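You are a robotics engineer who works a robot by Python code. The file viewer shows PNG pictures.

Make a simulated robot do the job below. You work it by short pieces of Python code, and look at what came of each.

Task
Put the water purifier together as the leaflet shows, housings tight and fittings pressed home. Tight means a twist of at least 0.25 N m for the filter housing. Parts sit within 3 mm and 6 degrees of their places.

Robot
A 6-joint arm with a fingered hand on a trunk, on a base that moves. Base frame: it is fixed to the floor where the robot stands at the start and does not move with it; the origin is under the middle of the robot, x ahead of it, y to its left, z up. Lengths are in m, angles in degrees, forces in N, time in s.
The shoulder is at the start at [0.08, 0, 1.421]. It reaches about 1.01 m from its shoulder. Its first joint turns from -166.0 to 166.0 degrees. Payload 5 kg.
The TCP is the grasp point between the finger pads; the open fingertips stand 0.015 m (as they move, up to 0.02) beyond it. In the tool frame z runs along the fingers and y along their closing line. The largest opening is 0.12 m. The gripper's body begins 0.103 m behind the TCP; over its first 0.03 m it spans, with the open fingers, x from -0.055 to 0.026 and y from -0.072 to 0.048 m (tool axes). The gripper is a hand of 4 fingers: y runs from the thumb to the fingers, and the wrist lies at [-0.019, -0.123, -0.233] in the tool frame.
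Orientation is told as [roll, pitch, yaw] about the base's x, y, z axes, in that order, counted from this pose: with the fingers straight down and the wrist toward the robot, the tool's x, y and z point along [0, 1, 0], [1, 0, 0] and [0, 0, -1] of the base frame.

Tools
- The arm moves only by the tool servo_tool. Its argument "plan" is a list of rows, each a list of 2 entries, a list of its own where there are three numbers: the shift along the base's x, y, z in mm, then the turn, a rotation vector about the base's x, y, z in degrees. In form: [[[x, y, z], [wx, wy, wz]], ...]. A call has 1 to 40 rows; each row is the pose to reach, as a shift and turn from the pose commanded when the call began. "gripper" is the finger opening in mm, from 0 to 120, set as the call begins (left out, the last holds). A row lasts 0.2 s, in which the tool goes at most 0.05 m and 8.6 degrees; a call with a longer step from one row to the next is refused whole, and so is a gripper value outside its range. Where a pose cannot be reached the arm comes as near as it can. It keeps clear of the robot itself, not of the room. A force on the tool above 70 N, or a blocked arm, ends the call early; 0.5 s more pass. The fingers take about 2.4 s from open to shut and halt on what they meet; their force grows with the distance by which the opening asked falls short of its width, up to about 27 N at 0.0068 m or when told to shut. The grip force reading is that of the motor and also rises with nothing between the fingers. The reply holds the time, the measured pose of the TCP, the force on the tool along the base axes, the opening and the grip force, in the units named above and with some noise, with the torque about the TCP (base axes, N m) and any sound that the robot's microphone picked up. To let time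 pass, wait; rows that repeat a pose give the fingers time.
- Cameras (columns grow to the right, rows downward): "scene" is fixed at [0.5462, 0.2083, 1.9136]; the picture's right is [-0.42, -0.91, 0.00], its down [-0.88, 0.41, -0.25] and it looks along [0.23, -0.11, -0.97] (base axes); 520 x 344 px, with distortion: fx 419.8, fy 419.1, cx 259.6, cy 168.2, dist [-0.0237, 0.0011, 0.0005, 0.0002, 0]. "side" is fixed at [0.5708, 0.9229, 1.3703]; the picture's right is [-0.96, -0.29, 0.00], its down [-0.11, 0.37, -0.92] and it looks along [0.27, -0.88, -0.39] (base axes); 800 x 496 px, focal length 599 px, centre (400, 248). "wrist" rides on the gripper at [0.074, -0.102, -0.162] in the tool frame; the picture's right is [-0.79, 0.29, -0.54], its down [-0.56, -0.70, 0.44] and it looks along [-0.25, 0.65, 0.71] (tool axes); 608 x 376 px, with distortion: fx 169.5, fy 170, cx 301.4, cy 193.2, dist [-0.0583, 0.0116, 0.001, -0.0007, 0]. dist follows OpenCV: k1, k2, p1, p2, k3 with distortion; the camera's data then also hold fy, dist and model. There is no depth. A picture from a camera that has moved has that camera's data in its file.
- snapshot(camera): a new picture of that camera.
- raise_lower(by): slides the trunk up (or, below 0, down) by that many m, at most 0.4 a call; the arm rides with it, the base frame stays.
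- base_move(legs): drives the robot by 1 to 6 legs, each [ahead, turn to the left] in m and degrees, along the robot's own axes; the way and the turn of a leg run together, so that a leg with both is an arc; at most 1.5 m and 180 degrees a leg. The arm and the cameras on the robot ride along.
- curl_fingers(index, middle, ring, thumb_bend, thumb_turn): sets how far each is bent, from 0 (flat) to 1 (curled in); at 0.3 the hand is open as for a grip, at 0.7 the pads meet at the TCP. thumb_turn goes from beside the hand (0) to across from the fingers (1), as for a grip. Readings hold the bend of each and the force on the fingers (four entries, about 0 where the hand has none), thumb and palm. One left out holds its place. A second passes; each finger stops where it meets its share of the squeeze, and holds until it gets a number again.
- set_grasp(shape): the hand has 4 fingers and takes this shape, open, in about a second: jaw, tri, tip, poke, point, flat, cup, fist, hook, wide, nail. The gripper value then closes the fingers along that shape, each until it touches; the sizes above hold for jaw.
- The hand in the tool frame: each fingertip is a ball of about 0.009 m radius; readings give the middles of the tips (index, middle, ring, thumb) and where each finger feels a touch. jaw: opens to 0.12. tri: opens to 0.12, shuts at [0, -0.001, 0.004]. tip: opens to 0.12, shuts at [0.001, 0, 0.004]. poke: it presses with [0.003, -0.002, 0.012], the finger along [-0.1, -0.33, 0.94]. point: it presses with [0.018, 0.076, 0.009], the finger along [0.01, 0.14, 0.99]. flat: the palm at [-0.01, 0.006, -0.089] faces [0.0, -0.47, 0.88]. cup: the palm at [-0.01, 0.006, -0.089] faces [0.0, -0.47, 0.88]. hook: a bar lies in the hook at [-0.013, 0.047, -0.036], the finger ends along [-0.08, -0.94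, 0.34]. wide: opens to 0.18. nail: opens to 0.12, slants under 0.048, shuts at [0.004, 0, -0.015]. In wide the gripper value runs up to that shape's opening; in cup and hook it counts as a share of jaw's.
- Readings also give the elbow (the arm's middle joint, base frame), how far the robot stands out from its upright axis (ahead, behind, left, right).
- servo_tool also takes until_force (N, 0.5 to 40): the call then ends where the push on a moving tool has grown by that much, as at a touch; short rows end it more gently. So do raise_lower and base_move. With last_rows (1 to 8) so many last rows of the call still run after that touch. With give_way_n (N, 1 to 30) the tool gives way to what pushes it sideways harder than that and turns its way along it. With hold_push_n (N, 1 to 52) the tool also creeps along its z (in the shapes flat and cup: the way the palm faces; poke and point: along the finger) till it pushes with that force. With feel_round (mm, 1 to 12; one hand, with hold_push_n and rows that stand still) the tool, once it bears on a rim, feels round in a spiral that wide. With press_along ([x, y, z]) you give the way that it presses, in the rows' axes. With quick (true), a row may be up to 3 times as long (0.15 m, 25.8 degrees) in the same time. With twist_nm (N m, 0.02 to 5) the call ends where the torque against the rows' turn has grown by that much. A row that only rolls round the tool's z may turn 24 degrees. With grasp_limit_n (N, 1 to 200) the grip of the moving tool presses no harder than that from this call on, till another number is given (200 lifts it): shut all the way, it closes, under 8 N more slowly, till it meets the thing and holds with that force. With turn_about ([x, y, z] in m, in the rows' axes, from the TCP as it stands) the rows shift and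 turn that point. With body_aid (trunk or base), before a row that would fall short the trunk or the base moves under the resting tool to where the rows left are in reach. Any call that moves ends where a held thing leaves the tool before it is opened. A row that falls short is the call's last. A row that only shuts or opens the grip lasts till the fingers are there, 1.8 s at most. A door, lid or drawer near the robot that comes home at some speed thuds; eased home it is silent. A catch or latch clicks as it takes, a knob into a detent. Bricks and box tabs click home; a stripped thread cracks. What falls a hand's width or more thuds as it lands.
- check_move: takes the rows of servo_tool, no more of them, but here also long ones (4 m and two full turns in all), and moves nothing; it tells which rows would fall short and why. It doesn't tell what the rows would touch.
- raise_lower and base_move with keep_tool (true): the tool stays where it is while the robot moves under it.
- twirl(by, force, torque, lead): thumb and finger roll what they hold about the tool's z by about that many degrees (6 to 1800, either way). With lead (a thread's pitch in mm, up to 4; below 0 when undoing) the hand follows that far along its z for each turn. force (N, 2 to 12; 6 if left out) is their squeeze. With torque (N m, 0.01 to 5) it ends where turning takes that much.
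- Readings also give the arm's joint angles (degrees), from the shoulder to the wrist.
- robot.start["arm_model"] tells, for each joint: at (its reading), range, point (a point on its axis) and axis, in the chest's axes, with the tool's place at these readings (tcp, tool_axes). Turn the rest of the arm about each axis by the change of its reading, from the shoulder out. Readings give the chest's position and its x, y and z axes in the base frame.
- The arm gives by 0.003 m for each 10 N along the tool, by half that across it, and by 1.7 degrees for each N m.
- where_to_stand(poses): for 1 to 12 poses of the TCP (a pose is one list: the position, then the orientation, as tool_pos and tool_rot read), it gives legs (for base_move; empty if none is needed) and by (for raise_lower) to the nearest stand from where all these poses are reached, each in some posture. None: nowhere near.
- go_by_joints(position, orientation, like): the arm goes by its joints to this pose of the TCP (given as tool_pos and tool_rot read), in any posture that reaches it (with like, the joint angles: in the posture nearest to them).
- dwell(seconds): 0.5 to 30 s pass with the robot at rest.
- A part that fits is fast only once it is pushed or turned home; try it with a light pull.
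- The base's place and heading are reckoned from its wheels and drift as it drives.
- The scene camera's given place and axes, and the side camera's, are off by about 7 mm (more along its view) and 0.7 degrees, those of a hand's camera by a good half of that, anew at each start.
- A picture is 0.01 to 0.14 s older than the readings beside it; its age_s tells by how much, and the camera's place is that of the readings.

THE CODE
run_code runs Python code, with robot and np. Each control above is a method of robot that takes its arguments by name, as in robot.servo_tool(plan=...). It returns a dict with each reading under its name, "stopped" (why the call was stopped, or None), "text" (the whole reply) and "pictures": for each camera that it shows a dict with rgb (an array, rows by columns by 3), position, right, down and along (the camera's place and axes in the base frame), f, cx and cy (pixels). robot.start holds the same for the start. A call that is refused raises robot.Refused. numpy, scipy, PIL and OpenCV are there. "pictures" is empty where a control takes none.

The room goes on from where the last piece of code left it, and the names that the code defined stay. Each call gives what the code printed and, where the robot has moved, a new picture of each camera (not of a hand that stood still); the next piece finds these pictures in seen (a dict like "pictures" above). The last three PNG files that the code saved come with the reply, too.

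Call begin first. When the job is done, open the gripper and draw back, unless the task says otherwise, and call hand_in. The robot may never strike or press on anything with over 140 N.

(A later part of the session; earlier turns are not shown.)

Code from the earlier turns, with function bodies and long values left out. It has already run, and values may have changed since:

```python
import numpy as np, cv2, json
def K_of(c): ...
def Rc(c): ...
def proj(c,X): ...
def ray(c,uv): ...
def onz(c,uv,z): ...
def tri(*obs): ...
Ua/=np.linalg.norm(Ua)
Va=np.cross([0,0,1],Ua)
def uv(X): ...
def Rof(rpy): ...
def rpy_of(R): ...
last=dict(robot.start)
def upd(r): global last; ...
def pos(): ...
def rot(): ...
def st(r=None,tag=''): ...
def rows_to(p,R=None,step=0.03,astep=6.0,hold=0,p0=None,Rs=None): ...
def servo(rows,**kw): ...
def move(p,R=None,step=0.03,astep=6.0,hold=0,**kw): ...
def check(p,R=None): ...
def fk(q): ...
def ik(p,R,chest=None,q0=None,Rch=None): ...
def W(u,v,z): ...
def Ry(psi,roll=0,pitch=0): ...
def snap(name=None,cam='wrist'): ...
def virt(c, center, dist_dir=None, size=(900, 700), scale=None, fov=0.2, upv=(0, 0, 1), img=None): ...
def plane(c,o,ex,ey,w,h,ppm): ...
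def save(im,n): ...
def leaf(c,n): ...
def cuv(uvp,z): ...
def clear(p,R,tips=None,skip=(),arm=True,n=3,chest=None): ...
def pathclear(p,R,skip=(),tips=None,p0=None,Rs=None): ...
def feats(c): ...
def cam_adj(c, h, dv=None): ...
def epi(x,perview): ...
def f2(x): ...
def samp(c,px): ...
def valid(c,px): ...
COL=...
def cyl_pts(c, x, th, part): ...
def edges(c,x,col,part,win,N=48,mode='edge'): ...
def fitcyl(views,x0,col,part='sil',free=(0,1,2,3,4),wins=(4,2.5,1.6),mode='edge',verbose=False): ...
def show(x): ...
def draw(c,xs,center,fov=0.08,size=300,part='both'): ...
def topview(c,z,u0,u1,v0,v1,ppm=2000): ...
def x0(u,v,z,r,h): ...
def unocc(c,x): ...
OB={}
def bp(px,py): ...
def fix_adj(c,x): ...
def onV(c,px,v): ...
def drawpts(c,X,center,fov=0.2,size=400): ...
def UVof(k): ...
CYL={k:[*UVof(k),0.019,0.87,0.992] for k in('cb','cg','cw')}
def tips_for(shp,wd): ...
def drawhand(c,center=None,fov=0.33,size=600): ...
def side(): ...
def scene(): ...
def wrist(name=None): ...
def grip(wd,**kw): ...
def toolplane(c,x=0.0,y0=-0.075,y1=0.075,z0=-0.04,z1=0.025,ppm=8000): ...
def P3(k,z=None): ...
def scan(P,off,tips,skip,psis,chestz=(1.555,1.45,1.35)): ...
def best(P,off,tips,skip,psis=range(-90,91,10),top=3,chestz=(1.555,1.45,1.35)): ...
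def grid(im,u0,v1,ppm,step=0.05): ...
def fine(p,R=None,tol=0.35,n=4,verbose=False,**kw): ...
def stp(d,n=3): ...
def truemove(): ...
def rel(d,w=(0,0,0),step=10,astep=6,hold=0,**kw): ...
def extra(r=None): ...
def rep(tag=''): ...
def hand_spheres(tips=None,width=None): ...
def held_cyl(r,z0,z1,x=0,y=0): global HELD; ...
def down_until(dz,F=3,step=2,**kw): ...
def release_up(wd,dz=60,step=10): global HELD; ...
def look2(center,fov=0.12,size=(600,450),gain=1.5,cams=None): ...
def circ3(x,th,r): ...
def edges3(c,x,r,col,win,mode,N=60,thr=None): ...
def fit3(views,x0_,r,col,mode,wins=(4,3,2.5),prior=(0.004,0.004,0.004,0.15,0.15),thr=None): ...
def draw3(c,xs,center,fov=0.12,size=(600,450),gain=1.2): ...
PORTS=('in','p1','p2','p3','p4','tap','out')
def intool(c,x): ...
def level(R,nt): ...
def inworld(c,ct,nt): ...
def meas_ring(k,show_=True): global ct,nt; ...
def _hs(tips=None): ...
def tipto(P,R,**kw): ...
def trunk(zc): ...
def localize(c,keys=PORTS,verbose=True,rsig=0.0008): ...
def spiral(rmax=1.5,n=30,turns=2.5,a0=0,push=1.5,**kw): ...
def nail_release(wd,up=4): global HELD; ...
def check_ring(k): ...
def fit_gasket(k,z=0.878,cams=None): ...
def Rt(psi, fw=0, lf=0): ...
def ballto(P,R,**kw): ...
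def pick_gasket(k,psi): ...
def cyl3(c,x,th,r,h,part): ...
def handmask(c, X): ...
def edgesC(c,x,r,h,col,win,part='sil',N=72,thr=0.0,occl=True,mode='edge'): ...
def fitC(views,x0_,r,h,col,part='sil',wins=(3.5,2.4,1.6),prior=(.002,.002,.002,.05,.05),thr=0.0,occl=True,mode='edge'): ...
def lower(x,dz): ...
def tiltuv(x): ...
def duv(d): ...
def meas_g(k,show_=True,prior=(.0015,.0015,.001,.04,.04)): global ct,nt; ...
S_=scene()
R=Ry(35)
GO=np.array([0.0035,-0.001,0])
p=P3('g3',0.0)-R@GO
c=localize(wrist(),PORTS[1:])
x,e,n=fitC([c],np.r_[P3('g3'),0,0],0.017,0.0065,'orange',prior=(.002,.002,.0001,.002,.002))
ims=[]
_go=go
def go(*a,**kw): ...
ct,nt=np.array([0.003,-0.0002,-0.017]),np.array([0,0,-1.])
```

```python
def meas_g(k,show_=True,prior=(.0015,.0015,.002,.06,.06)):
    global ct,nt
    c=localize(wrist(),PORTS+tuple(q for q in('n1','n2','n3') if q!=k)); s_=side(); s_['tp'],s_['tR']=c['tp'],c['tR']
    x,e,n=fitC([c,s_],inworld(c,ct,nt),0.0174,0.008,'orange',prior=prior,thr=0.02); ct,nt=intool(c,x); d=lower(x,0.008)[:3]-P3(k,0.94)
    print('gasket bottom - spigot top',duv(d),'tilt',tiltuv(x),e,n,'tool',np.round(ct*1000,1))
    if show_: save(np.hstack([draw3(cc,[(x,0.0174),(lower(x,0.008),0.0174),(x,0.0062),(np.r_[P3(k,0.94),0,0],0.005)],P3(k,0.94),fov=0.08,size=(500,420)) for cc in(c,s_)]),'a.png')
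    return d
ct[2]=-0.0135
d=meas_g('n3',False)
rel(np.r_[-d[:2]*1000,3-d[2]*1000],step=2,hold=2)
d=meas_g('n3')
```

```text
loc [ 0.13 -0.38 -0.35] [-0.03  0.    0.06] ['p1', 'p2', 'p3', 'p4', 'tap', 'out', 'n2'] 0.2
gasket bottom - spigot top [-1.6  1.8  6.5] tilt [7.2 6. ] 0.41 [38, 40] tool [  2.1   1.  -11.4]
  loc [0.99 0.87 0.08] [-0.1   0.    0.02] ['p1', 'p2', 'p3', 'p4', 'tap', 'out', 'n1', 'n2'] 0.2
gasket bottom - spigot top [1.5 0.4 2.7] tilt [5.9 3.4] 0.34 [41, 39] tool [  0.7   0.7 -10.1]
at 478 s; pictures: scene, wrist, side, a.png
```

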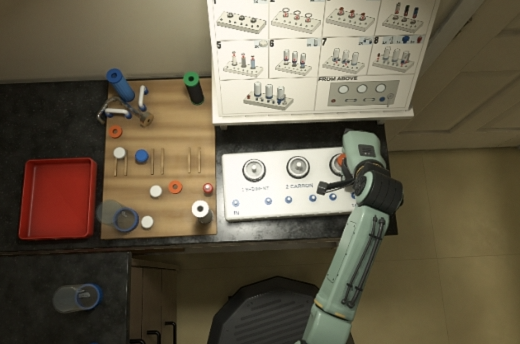

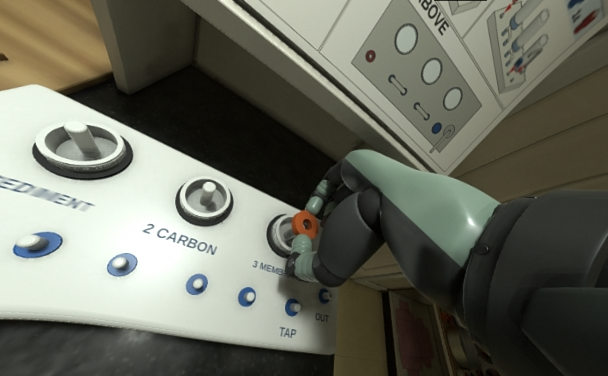

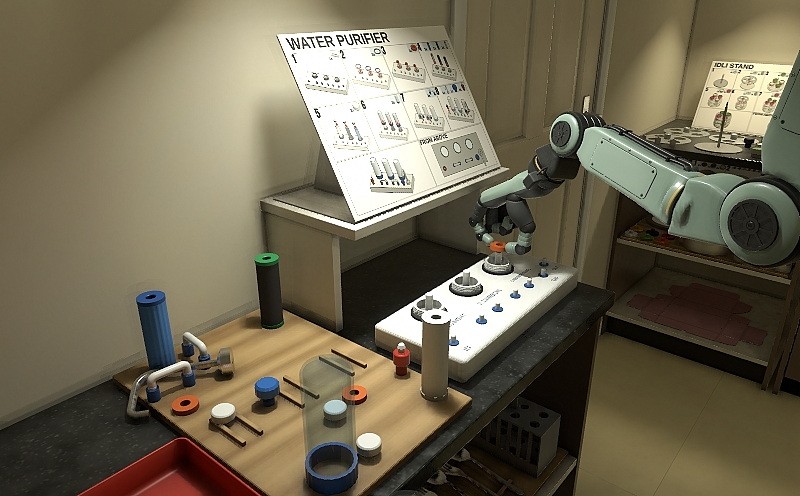

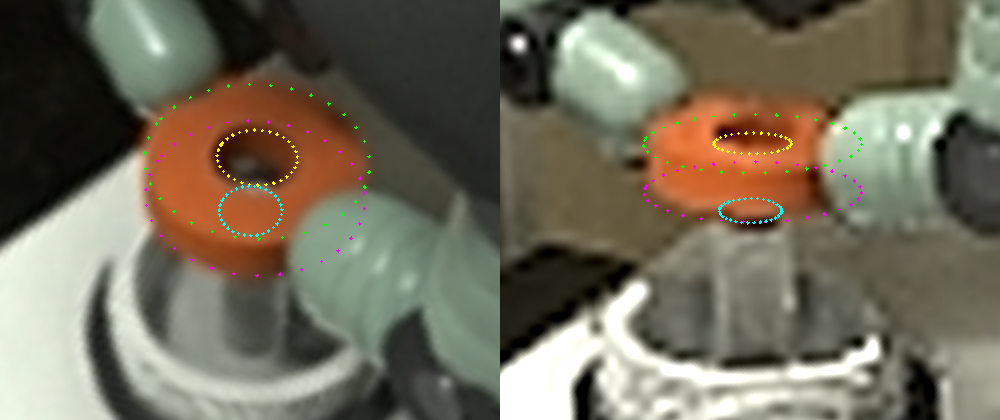

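```python
COL['orange']=lambda a:np.clip((0.80*a[...,0]-a[...,1])/(a[...,0]+40),-0.05,0.2)
ct,nt=np.array([0.003,0.0,-0.0135]),np.array([0,0,-1.])
def meas_g(k,show_=True,prior=(.0015,.0015,.002,.05,.05)):
    global ct,nt
    c=localize(wrist(),PORTS+tuple(q for q in('n1','n2','n3') if q!=k)); s_=side(); s_['tp'],s_['tR']=c['tp'],c['tR']
    x,e,n=fitC([c,s_],inworld(c,ct,nt),0.0174,0.008,'orange',prior=prior,thr=0.03); ct,nt=intool(c,x); d=lower(x,0.008)[:3]-P3(k,0.94)
    print('gasket bottom - spigot top',duv(d),'tilt',tiltuv(x),e,n,'tool',np.round(ct*1000,1))
    if show_: save(np.hstack([draw3(cc,[(x,0.0174),(lower(x,0.008),0.0174),(x,0.0062),(np.r_[P3(k,0.94),0,0],0.005)],P3(k,0.94),fov=0.08,size=(500,420)) for cc in(c,s_)]),'a.png')
    return d
d=meas_g('n3')
```

```text
loc [1.   0.85 0.02] [-0.07  0.    0.03] ['p1', 'p2', 'p3', 'p4', 'tap', 'out', 'n1', 'n2'] 0.2
gasket bottom - spigot top [0.7 0.4 4.6] tilt [1.1 0.1] 0.39 [47, 44] tool [  2.   -0.  -12.1]
at 478 s; pictures: a.png
```

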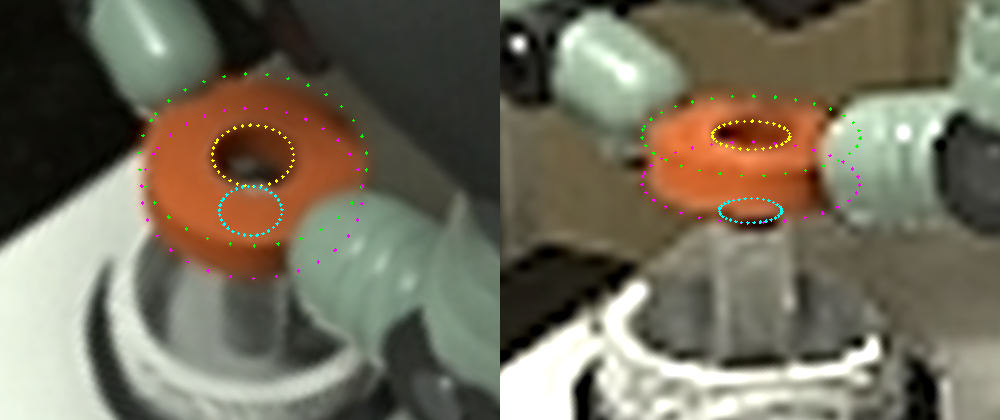

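```python
rel(-0.6*Ua-0.4*Va+[0,0,-2.5],step=1.5)
rel([0,0,-5],step=1,hold=1); rep()
d=meas_g('n3')
```

```text
uvz [-0.159, 0.682, 0.933] psi -9.8 rp [0.1, -0.1] F [0.2, 1.2, 1.2] T [-0.01, 0.02, 0.03] w 0.0306 g 2.0 ff [0.9, 0.0, 0.0, 0.0, 0.6, 0.0] ['touch: [[0.0021, 0.0159, -0.016], -, -, [0.0043, -0.016, -0.0159]]']
  loc [0.38 0.44 0.6 ] [-0.02 -0.01  0.08] ['p1', 'p2', 'p3', 'p4', 'tap', 'out', 'n1', 'n2'] 0.2
gasket bottom - spigot top [ 0.5 -0.8 -1.5] tilt [-2.7  2.4] 0.38 [46, 45] tool [  3.3   0.9 -13. ]
at 481 s; pictures: scene, wrist, side, a.png
```

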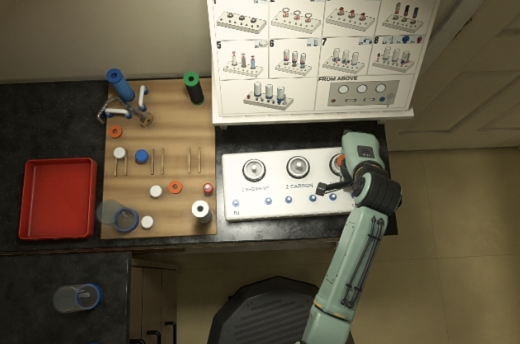

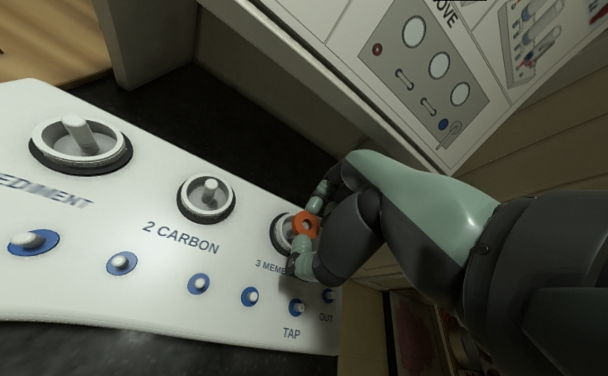

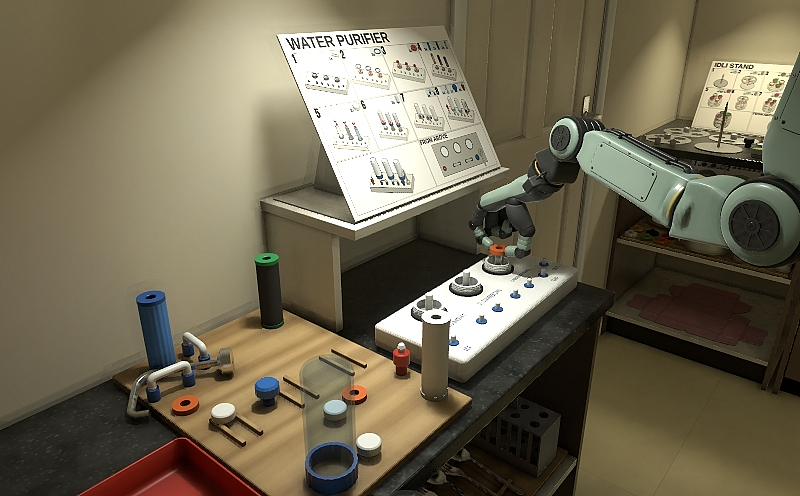

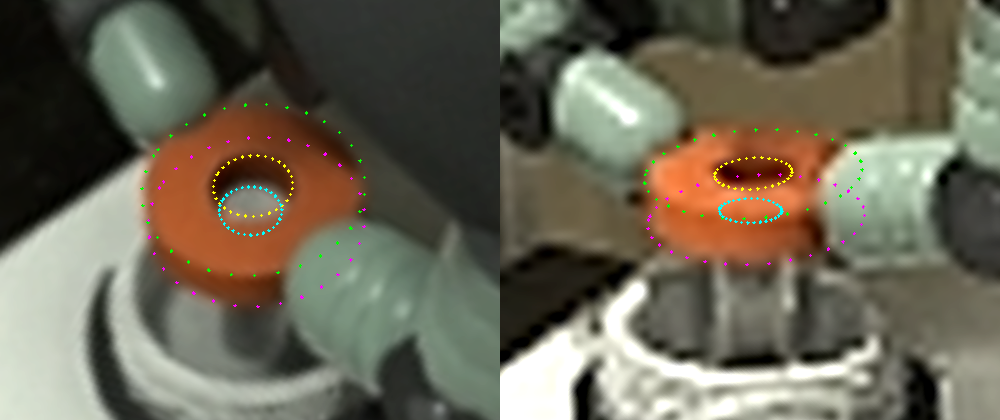

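```python
rel(0.5*Va-0.3*Ua+[0,0,-3],step=1,hold=1); rep()
rel([0,0,-4],step=1,hold=1); rep()
d=meas_g('n3')
```

```text
uvz [-0.161, 0.683, 0.931] psi -9.8 rp [0.1, 0.0] F [0.5, -0.3, -0.1] T [0.01, -0.02, 0.02] w 0.0306 g 2.3 ff [0.8, 0.0, 0.0, 0.0, 0.6, 0.0] ['touch: [[0.0032, 0.0159, -0.0158], -, -, [0.0029, -0.0153, -0.0149]]']
 uvz [-0.161, 0.684, 0.925] psi -9.8 rp [0.1, -0.1] F [-0.4, 0.4, 1.5] T [0.01, -0.01, -0.03] w 0.0306 g 1.7 ff [0.8, 0.0, 0.1, 0.0, 0.7, 0.0] ['touch: [[0.0029, 0.0154, -0.0161], -, -, [0.0024, -0.0155, -0.0153]]']
  loc [ 0.74 -0.26  0.88] [0.01 0.   0.14] ['p1', 'p2', 'p3', 'p4', 'tap', 'out', 'n2'] 0.22
gasket bottom - spigot top [ 1.3 -0.4 -7. ] tilt [-14.   -0.5] 0.3 [44, 50] tool [  1.6  -1.6 -15.2]
at 483 s; pictures: scene, wrist, side, a.png
```

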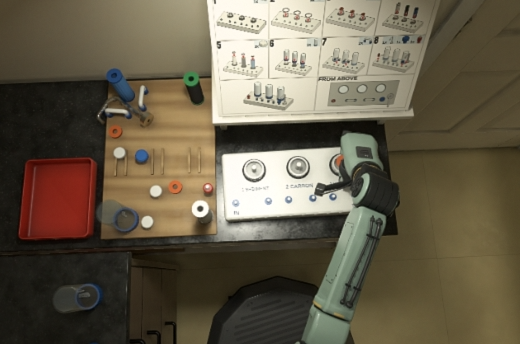

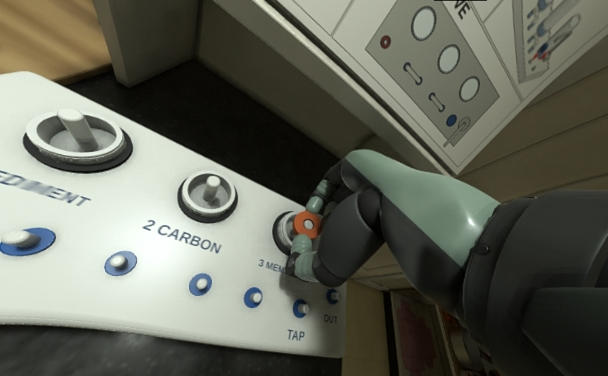

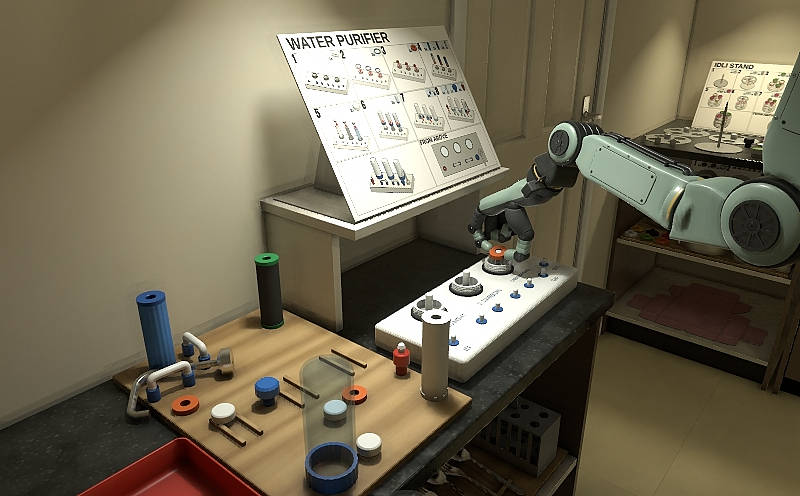

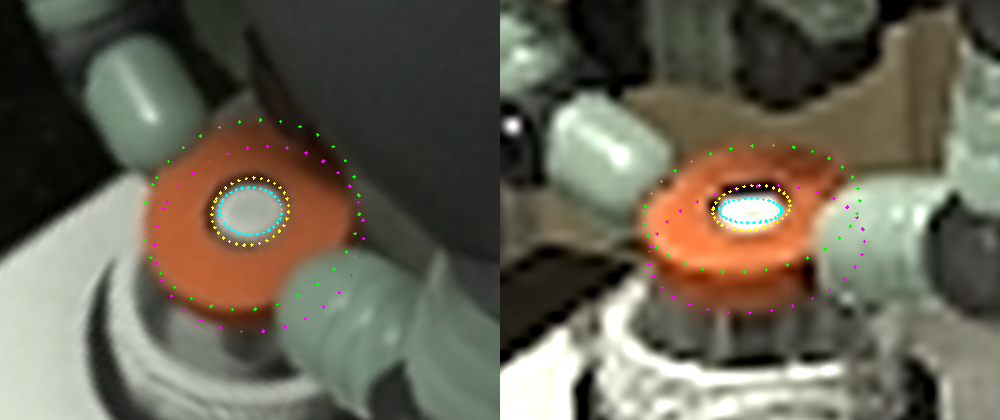

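```python
rel(0.5*Ua+[0,0,-7],step=1,until_force=2.5,hold=1); rep()
a=look2(P3('n3',0.925),size=(400,300),fov=0.08,gain=1.2)
grip(40); HELD=[]
rel([0,0,25],step=5)
go(W(-0.13,0.645,0.965),Ry(-20),minc=5,step=0.015,hold=2)
def check_g(k):
    c=localize(wrist(),PORTS+('n1','n2','n3'))
    x=np.r_[P3(k,0.9125),0,0]
    return np.hstack([draw3(cc,[(x,0.017)],P3(k,0.92),fov=0.08,size=(400,300),gain=1.1) for cc in(c,side())])
save(np.vstack([a,check_g('n3')]),'a.png')
```

```text
uvz [-0.16, 0.682, 0.919] psi -9.8 rp [0.1, 0.0] F [0.5, -0.3, 0.5] T [-0.01, -0.01, 0.02] w 0.0306 g 2.1 ff [0.8, 0.0, 0.1, 0.1, 0.7, 0.0] ['touch: [[0.004, 0.0161, -0.0162], -, -, [0.0038, -0.0147, -0.0172]]']
go [-0.131  0.645  0.962] psi -19.9 err [ 0.6  1.4 -2.7] clr (15, 'shelf') stop None
  loc [ 1.55 -1.    0.18] [-0.    0.01  0.06] ['p1', 'p2', 'p3', 'p4', 'tap', 'n1', 'n2', 'n3'] 0.22
at 489 s; pictures: scene, wrist, side, a.png
```

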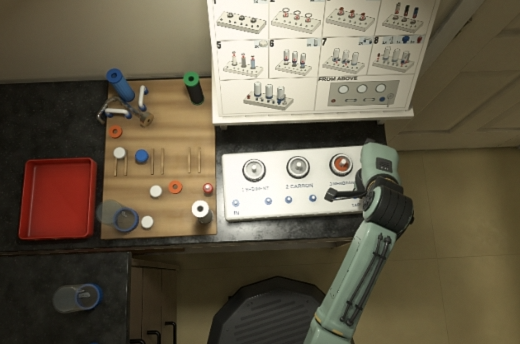

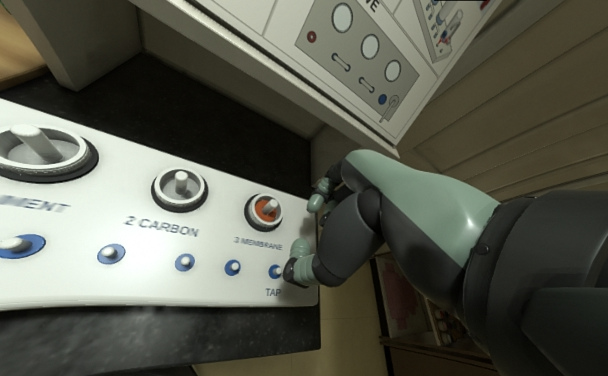

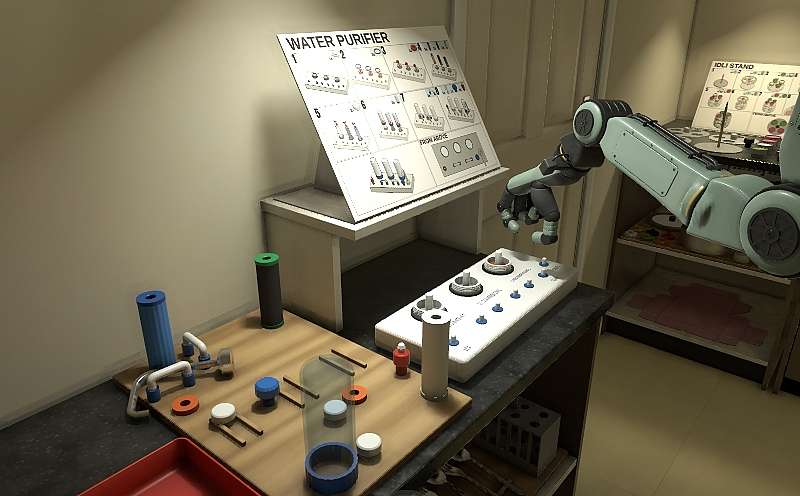

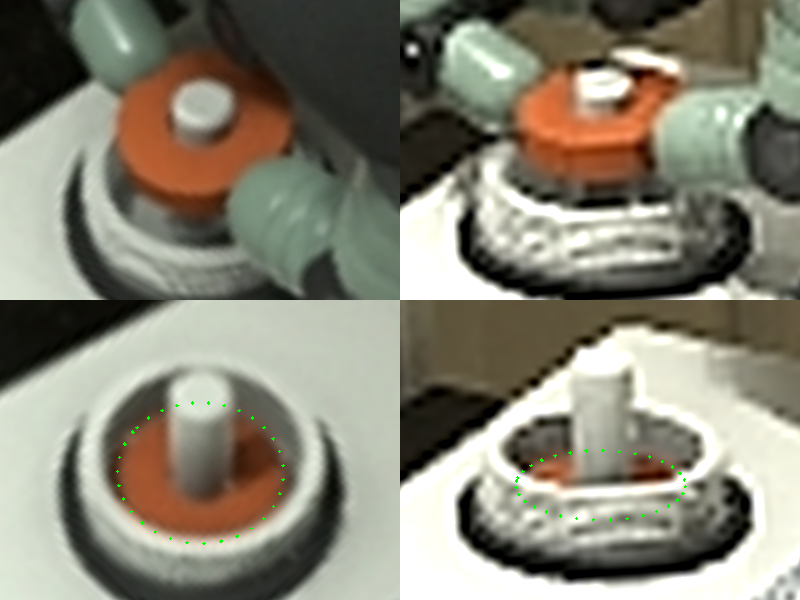

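```python
def touches():
    t=last.get('touch'); return t
def pick_gasket(k,psi,z0=0.871,push=4):
    R=Ry(psi); p=P3(k,0.0)-R@GO
    go(p+[0,0,z0+0.05],R,minc=4,step=0.02)
    go(p+[0,0,z0+0.013],R,minc=3,step=0.01,hold=2)
    c=wrist(); x,e,n=fitC([c],np.r_[P3(k,z0+0.0072),0,0],0.0174,0.008,'orange',prior=(.002,.002,.0001,.002,.002),thr=0.02); t_=c['tR'].T@(x[:3]-c['tp'])*1000; print(show(x)[:3],e,n,'tool',t_)
    cor=t_[:2]-GO[:2]*1000; assert np.abs(cor).max()<4
    if np.abs(cor).max()>0.7: rel(rot()@np.r_[cor,0])
    down_until(24,2.0,step=1)
    servo([[[0,0,0],[0,0,0]]]*6,hold_push_n=push); rep()
    servo([[[0,0,0],[0,0,0]]]*9,gripper=20,grasp_limit_n=2,hold_push_n=push); rep()
    rel([0,0,5.5],step=2); rep(); CYL.pop(k,None)
    for i in range(2): upd(robot.dwell(seconds=1.5)); print(last['width'],last['finger forces'],extra())
    save(look2(pos()+[0,0,0.012],size=(400,300),fov=0.08),'a.png')
GO=np.array([0.0032,-0.0007,0])
go(W(-0.20,0.635,0.985),Ry(-10),minc=5,gripper=42)
go(W(-0.40,0.63,1.03),Ry(0),minc=8)
go(W(-0.56,0.65,1.03),Ry(20),minc=8)
go(W(-0.583,0.662,0.99),Ry(57),minc=8)
pick_gasket('g2',57)
```

```text
go [-0.198  0.634  0.987] psi -10.0 err [-1.2 -1.6  1.7] clr (38, 'sn3') stop None
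go [-0.402  0.63   1.03 ] psi -0.2 err [0.5 1.7 0.3] clr (44, 'shelf') stop None
go [-0.56   0.65   1.029] psi 20.2 err [ 0.2  0.1 -1.3] clr (41, 'shelf') stop None
go [-0.582  0.663  0.99 ] psi 57.3 err [ 0.6 -1.8  0.2] clr (28, 'cw') stop None
go [-0.587  0.664  0.922] psi 56.9 err [1.5 1.6 0.6] clr (23, 'cw') stop None
go [-0.584  0.662  0.884] psi 56.9 err [-1.4 -0.5 -0.5] clr (12, 'k2') stop None
[-585.6  663.1  878.2] 0.23 [58] tool [0.412  2.016  5.2997]
 uvz [-0.583, 0.666, 0.866] psi 57.0 rp [0.0, -0.2] F [-0.73, 0.95, 4.0] T [0.1, -0.08, 0.09] w 0.0419 g 0.2 ff [4.8, 0.0, 0.1, 0.1, 0.1, 0.1] ['touch: [[0.0073, 0.0264, -0.0051], -, -, -]']
 uvz [-0.583, 0.667, 0.866] psi 57.0 rp [0.0, -0.1] F [0.88, 0.88, 3.59] T [0.01, 0.01, 0.0] w 0.0296 g 1.3 ff [5.3, 0.0, 0.0, 0.1, 1.6, 0.1] ['touch: [[0.0087, 0.0159, -0.0092], -, -, [0.0065, -0.0184, -0.0137]]']
 uvz [-0.581, 0.666, 0.87] psi 56.9 rp [0.1, 0.1] F [0.2, 0.3, 0.6] T [0.01, 0.0, -0.01] w 0.029 g 2.1 ff [1.5, 0.1, 0.0, 0.1, 1.5, 0.0] ['touch: [[0.0075, 0.0151, -0.013], -, -, [0.0059, -0.0177, -0.0146]]']
0.028 [1.8, 0.0, 0.0, 0.0, 1.8, 0.1] ['touch: [[0.0068, 0.0158, -0.0127], -, -, [0.0064, -0.0191, -0.0138]]']
0.028 [1.7, 0.0, 0.0, 0.0, 1.8, 0.1] ['touch: [[0.0066, 0.0166, -0.0131], -, -, [0.0063, -0.018, -0.0135]]']
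at 512 s; pictures: scene, wrist, side, a.png
```

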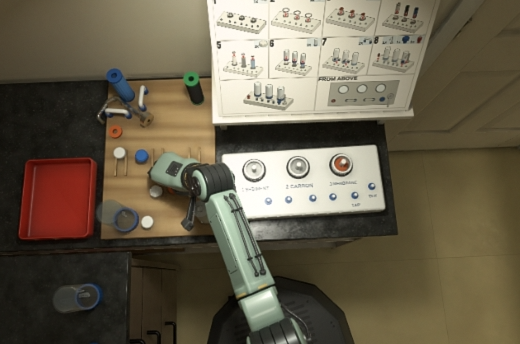

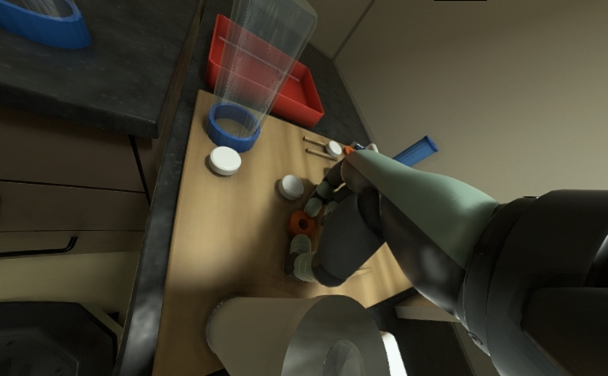

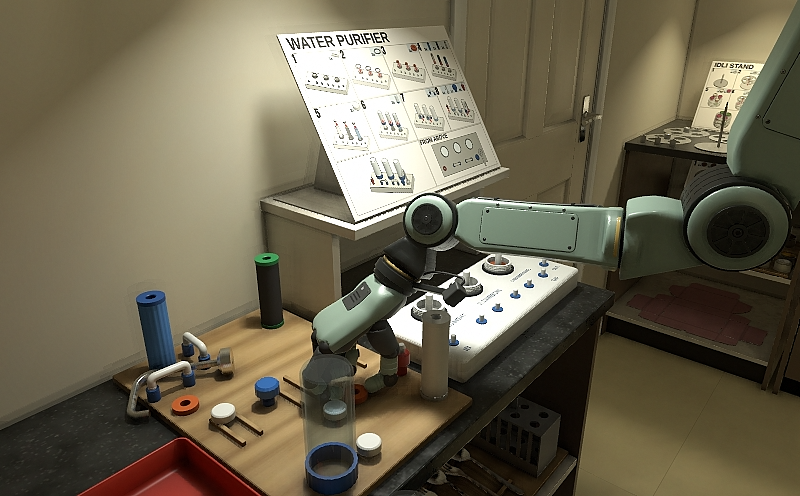

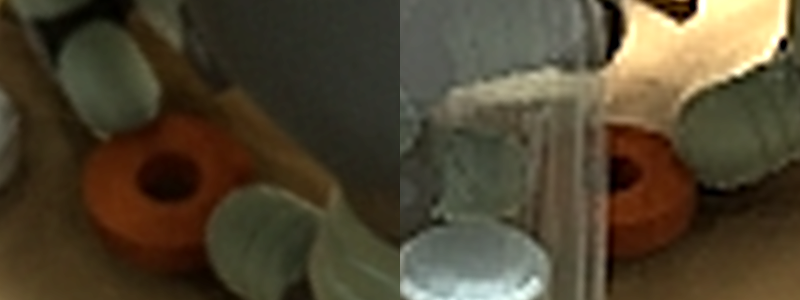

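```python
def g_in_tool(ztool):
    c=wrist(); x0_=np.r_[c['tp']+c['tR']@np.array([0.005,-0.001,ztool]),0,0]
    x,e,n=fitC([c],x0_,0.0174,0.008,'orange',prior=(.004,.004,.0001,.002,.002),thr=0.02,wins=(5,3,2,1.6)); t_=c['tR'].T@(x[:3]-c['tp'])*1000
    print('in tool',t_.round(1),e,n); return t_
g_in_tool(-0.012)
rel([0,0,-3.5],step=1,until_force=2); grip(40); rep()
t_=g_in_tool(pos()[2]-0.878)
rel([0,0,2]); rel(rot()@np.r_[t_[:2]-GO[:2]*1000,0],step=2)
down_until(8,2.0,step=1); rep(); print(last['fingertips'])
t_=g_in_tool(-0.0122)
```

```text
in tool [  8.8  -1.6 -12. ] 0.2 [47]
 uvz [-0.583, 0.667, 0.868] psi 56.9 rp [0.1, 0.1] F [-0.21, -0.06, 0.56] T [0.01, -0.01, 0.01] w 0.0415 g 0.1 ff [0.5, 0.0, 0.0, 0.0, 0.0, 0.0] ['touch: [[0.0073, 0.0265, -0.0042], -, -, -]']
in tool [ 8.2 -0.2 -9.8] 0.2 [64]
 uvz [-0.586, 0.663, 0.867] psi 56.9 rp [0.1, 0.0] F [1.4, 0.8, 2.2] T [0.04, -0.07, 0.0] w 0.0402 g 0.0 ff [2.1, 0.0, 0.0, 0.1, 0.1, 0.0] ['touch: [[0.0085, 0.0245, -0.0051], -, -, -]', "stopped in row 5: the force on the tool changed by as much as was asked; the commanded pose now lies on the row's line, as far along as the tool got"]
[[0.003, 0.0288, -0.0151], [-0.0113, -0.0035, -0.0556], [-0.0328, -0.0076, -0.0663], [0.0026, -0.0305, -0.0163]]
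in tool [  3.5  -3.7 -12.2] 0.23 [58]
at 517 s; pictures: scene, wrist, side
```

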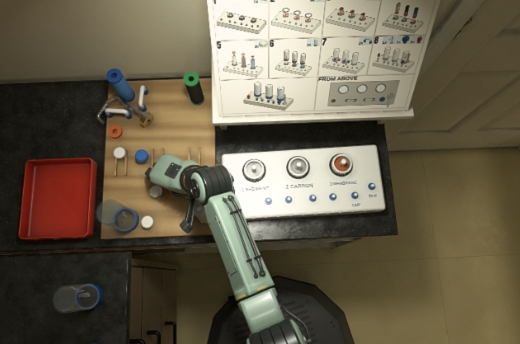

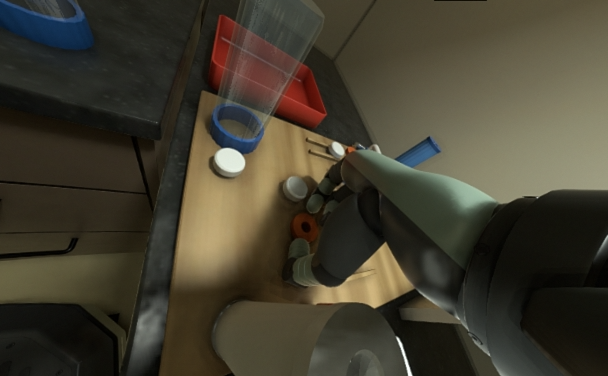

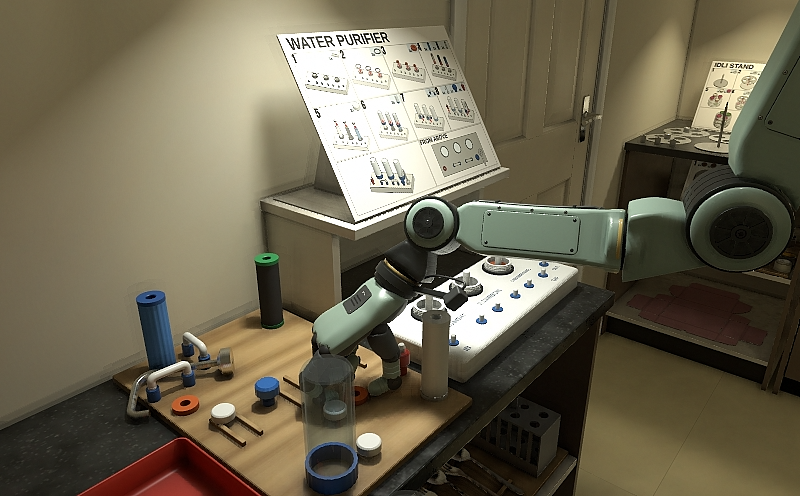

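```python
def close_test(push=4):
    servo([[[0,0,0],[0,0,0]]]*4,hold_push_n=push)
    servo([[[0,0,0],[0,0,0]]]*9,gripper=20,grasp_limit_n=2,hold_push_n=push); rep()
    rel([0,0,5.5],step=2)
    for i in range(3): upd(robot.dwell(seconds=1.5)); print(last['width'],last['finger forces'],extra())
    return g_in_tool(-0.0125)
close_test()
```

```text
uvz [-0.586, 0.662, 0.865] psi 57.0 rp [0.1, -0.1] F [0.78, 0.08, 3.39] T [0.0, -0.01, 0.02] w 0.0311 g 1.7 ff [3.2, 0.0, 0.1, 0.0, 1.8, 0.1] ['touch: [[0.0054, 0.0174, -0.0086], -, -, [0.0037, -0.0178, -0.0141]]']
0.0289 [1.7, 0.0, 0.1, 0.1, 1.5, 0.0] ['touch: [[0.0017, 0.0153, -0.0133], -, -, [0.0047, -0.0185, -0.0131]]']
0.0289 [1.6, 0.0, 0.1, 0.1, 1.6, 0.0] ['touch: [[0.0014, 0.0162, -0.0138], -, -, [0.0043, -0.0181, -0.0132]]']
0.0289 [1.5, 0.1, 0.0, 0.1, 1.6, 0.1] ['touch: [[0.0015, 0.0157, -0.0131], -, -, [0.004, -0.0176, -0.0127]]']
in tool [  2.3  -0.  -12.5] 0.37 [47]
at 526 s; pictures: scene, wrist, side
```

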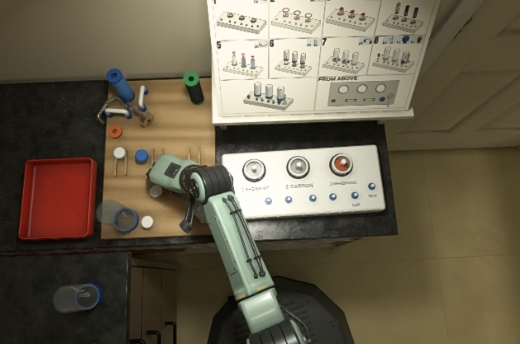

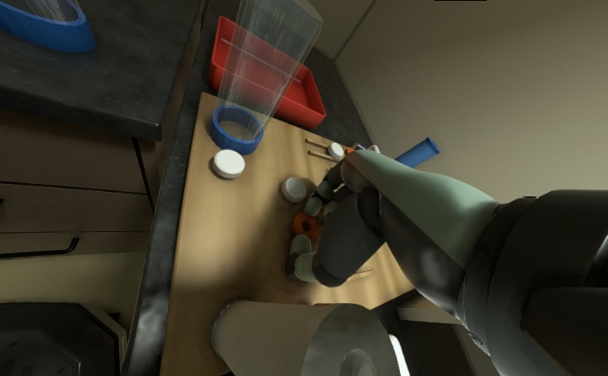

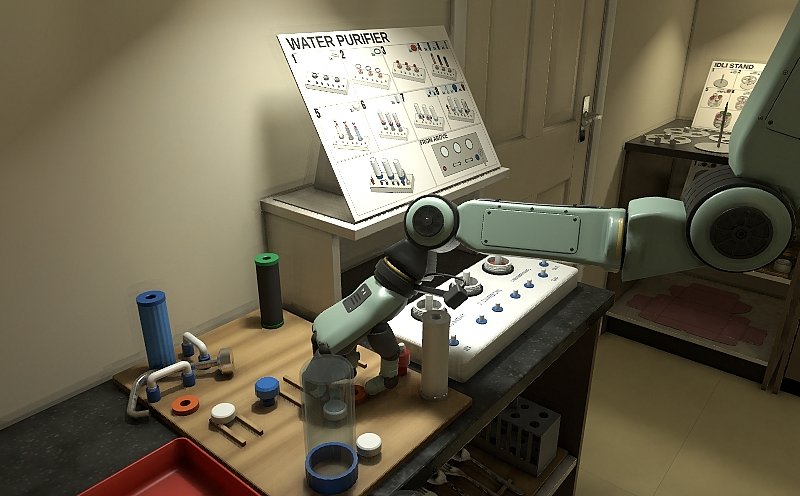

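```python
def gcent():
    c=wrist(); a=c['rgb'].astype(float)[200:250,280:330]; w=np.clip(COL['orange'](a),0,None); w=np.clip(w-0.05,0,0.08)
    ys,xs=np.mgrid[200:250,280:330]; return np.round([(w*xs).sum()/w.sum(),(w*ys).sum()/w.sum(),w.sum()/0.08],2)
print(gcent()); upd(robot.dwell(seconds=1.5)); print(gcent(),last['width'],last['finger forces'],extra())
servo([[[0,0,0],[0,0,0]]]*3,grasp_limit_n=1); print(gcent(),last['width'],last['finger forces'],extra())
for i in range(3): upd(robot.dwell(seconds=1.5)); print(gcent(),last['width'],last['finger forces'],extra())
```

```text
[304.59 225.41 606.95]
[304.62 225.37 608.61] 0.0289 [1.6, 0.1, 0.1, 0.0, 1.5, 0.0] ['touch: [[0.0009, 0.0157, -0.0136], -, -, [0.0043, -0.0178, -0.0133]]']
[304.6  225.4  609.88] 0.0289 [1.5, 0.0, 0.1, 0.0, 1.6, 0.0] ['touch: [[0.0016, 0.0158, -0.0129], -, -, [0.0043, -0.0177, -0.0129]]']
[304.57 225.36 603.82] 0.0289 [1.6, 0.1, 0.0, 0.0, 1.7, 0.1] ['touch: [[0.0011, 0.0155, -0.0128], -, -, [0.0047, -0.0177, -0.0137]]']
[304.54 225.43 606.81] 0.0289 [1.7, 0.0, 0.1, 0.0, 1.6, 0.0] ['touch: [[0.0017, 0.016, -0.0132], -, -, [0.0042, -0.0177, -0.0122]]']
[304.55 225.4  605.66] 0.0289 [1.6, 0.0, 0.0, 0.0, 1.6, 0.0] ['touch: [[0.0008, 0.0158, -0.0131], -, -, [0.0037, -0.0178, -0.0127]]']
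at 533 s; pictures: scene, wrist, side
```

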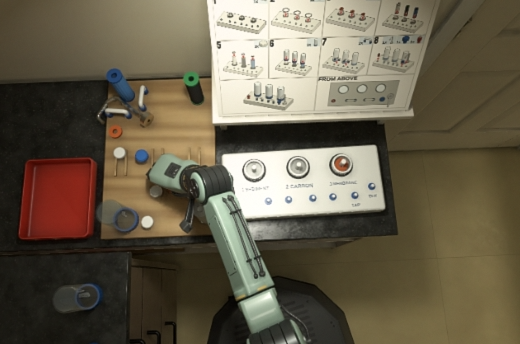

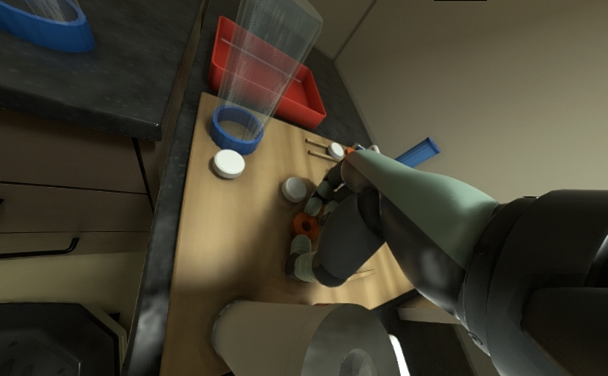

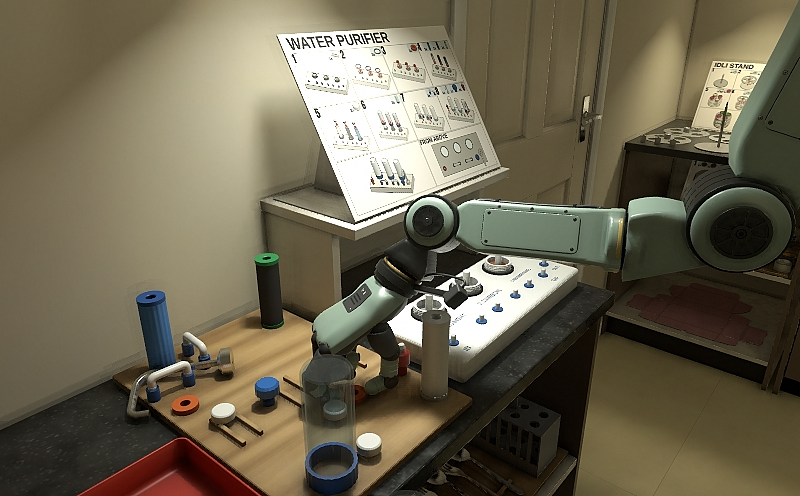

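```python
HELD=[(0.003+0.013*np.cos(a),0.013*np.sin(a),-0.009,0.004) for a in np.arange(8)*np.pi/4]
def carry(wps,minc=5,step=0.012,astep=3):
    p0,Rs=pos(),rot()
    for p,R in wps:
        c=pathclear(p,R,p0=p0,Rs=Rs); p0,Rs=p,R
        if c[0]<minc: raise Exception(f'clearance {c} to {uv(p)}')
    for p,R in wps:
        r=move(p,R,step=step,astep=astep); print(uv(pos()),last['width'],last['finger forces'],extra())
        if r['stopped']: raise Exception(r['stopped'])
ct,nt=np.array([0.0025,-0.0005,-0.0125]),np.array([0,0,-1.])
carry([(W(-0.586,0.665,0.90),Ry(55)),(W(-0.57,0.70,0.935),Ry(0)),(W(-0.47,0.695,0.94),Ry(-25)),(W(-0.42,0.675,0.948),Ry(-15)),(W(-0.29,0.675,0.948),Ry(-10)),(P3('n2',0.955)-Ry(-10)@ct,Ry(-10))])
d=meas_g('n2')
```

```text
[-0.586  0.665  0.9  ] 0.0289 [1.7, 0.0, 0.0, 0.0, 1.6, 0.0] ['touch: [[0.0012, 0.0162, -0.0128], -, -, [0.0033, -0.0171, -0.0131]]']
[-0.57   0.701  0.935] 0.0289 [1.6, 0.1, 0.1, 0.0, 1.5, 0.0] ['touch: [[0.0012, 0.0158, -0.013], -, -, [0.0037, -0.0181, -0.0137]]']
[-0.469  0.694  0.942] 0.0289 [1.5, 0.1, 0.1, 0.1, 1.4, 0.1] ['touch: [[0.0004, 0.0163, -0.0125], -, -, [0.0041, -0.0173, -0.0134]]']
[-0.421  0.675  0.944] 0.0289 [1.5, 0.1, 0.0, 0.0, 1.4, 0.0] ['touch: [[0.0009, 0.0153, -0.0128], -, -, [0.0042, -0.0173, -0.0132]]']
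[-0.289  0.677  0.949] 0.0289 [1.5, 0.0, 0.1, 0.0, 1.5, 0.0] ['touch: [[0.0008, 0.0155, -0.0127], -, -, [0.0043, -0.0168, -0.0127]]']
[-0.27   0.681  0.942] 0.0289 [1.5, 0.1, 0.0, 0.0, 1.5, 0.0] ['touch: [[0.0011, 0.0164, -0.0131], -, -, [0.004, -0.0169, -0.0129]]']
  loc [-0.46  0.85  0.94] [-0.13  0.01  0.03] ['in', 'p1', 'p2', 'p3', 'p4', 'tap', 'out', 'n1'] 0.2
gasket bottom - spigot top [-0.3 -1.2  4.7] tilt [1.8 6.3] 0.46 [45, 39] tool [ 2.6  2.5 -9.3]
at 546 s; pictures: scene, wrist, side, a.png
```

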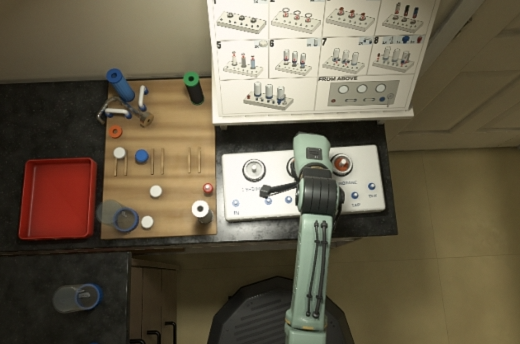

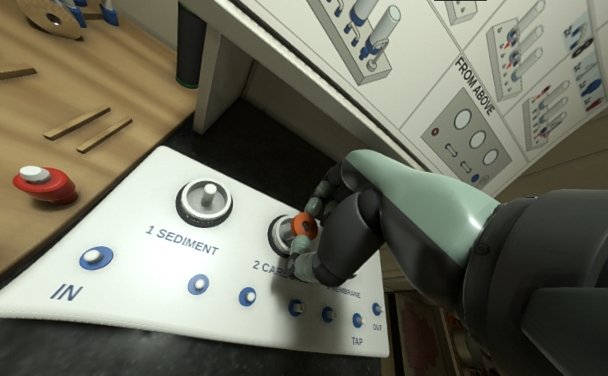

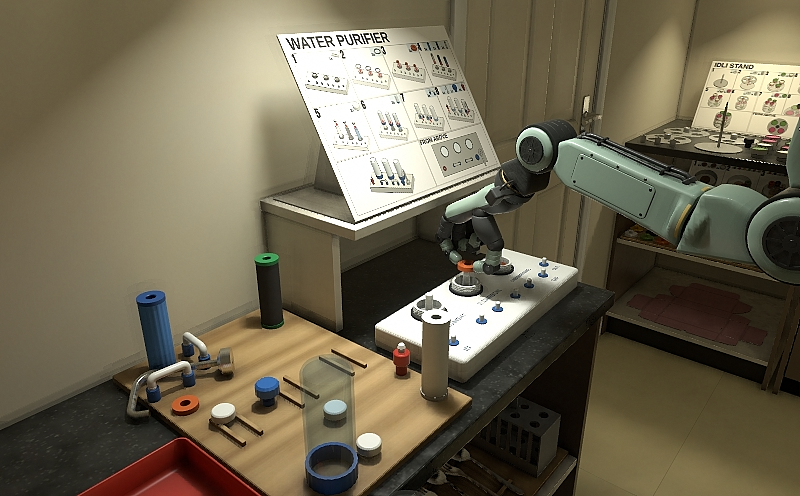

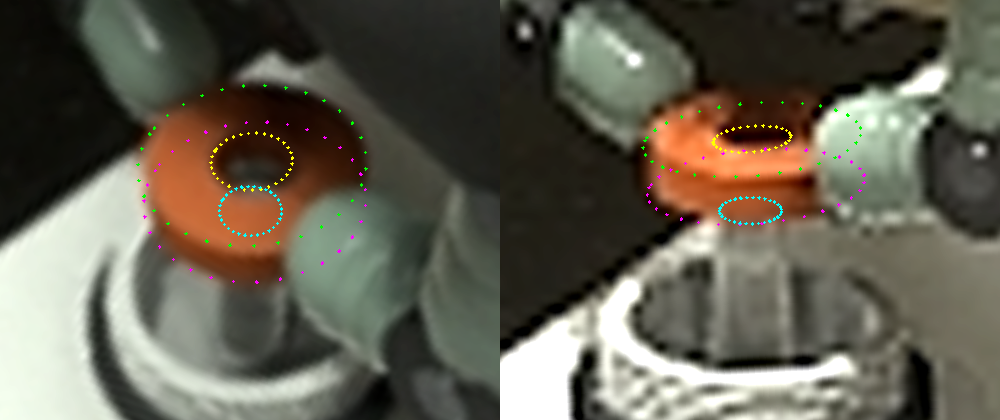

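```python
rel(1.2*Ua+2.2*Va+[0,0,-3],step=2,hold=2)
ct,nt=np.array([0.0025,0.0,-0.012]),np.array([0,0,-1.])
d=meas_g('n2',prior=(.0007,.0007,.0007,.02,.02))
```

```text
loc [-0.89  1.58 -1.19] [-0.05  0.    0.08] ['in', 'p1', 'p2', 'p3', 'p4', 'tap', 'out', 'n1'] 0.18
gasket bottom - spigot top [0.7 0.9 2.4] tilt [2.9 2.6] 0.49 [43, 41] tool [  1.6   0.9 -12.1]
at 546 s; pictures: scene, wrist, side, a.png
```

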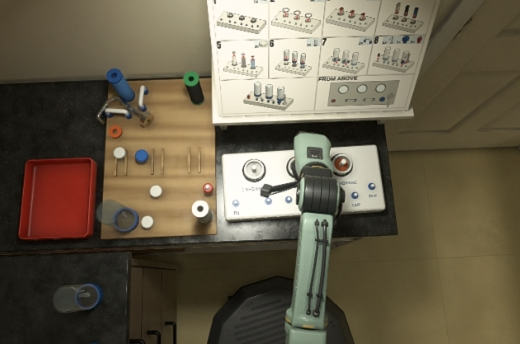

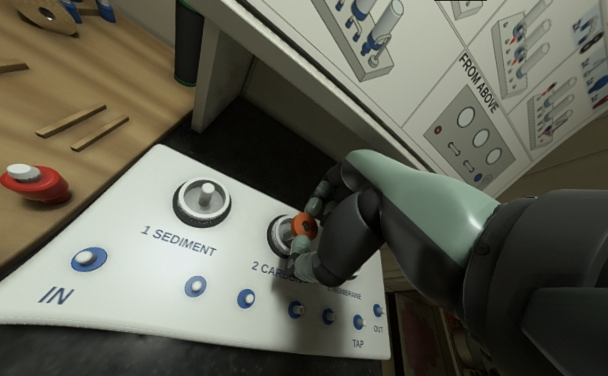

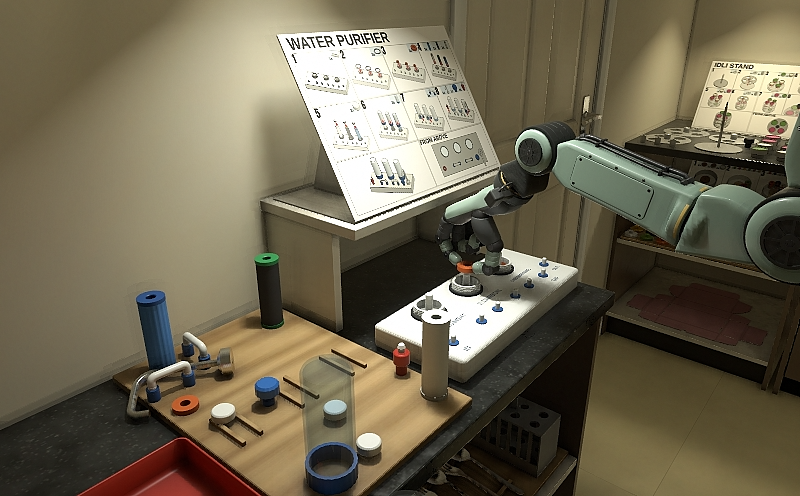

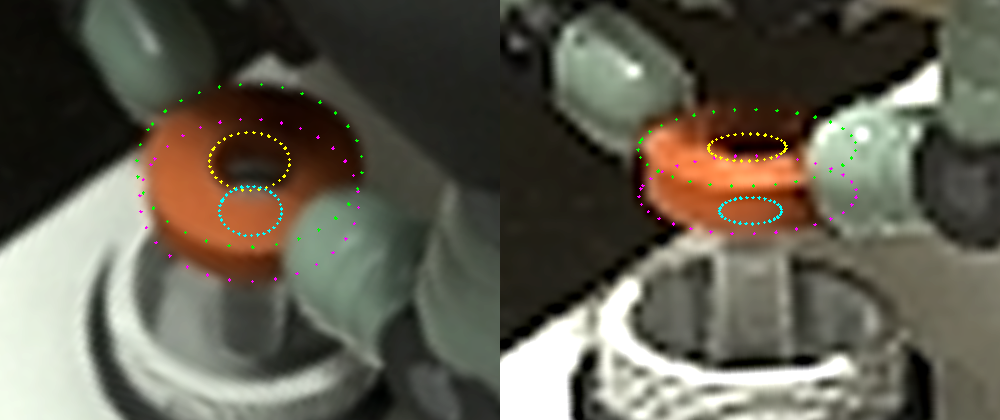

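```python
rel([0,0,-7],step=1,hold=1); rep()
a=look2(P3('n2',0.94),size=(400,300),fov=0.08,gain=1.2)
rel([0,0,-4],step=1,hold=1); rep()
save(np.vstack([a,look2(P3('n2',0.94),size=(400,300),fov=0.08,gain=1.2)]),'a.png')
```

```text
uvz [-0.268, 0.685, 0.934] psi -10.0 rp [-0.4, 0.2] F [-0.5, -0.1, 0.0] T [0.01, 0.03, 0.01] w 0.0287 g 1.3 ff [1.2, 0.0, 0.0, 0.0, 1.5, 0.0] ['touch: [[0.0018, 0.0161, -0.012], -, -, [0.0037, -0.0169, -0.0129]]']
 uvz [-0.269, 0.684, 0.929] psi -10.0 rp [-0.4, 0.2] F [-0.1, -0.4, 1.0] T [0.0, 0.01, -0.04] w 0.0287 g 1.5 ff [1.1, 0.0, 0.0, 0.1, 1.3, 0.1] ['touch: [[0.0021, 0.0165, -0.012], -, -, [0.004, -0.017, -0.0128]]']
at 550 s; pictures: scene, wrist, side, a.png
```

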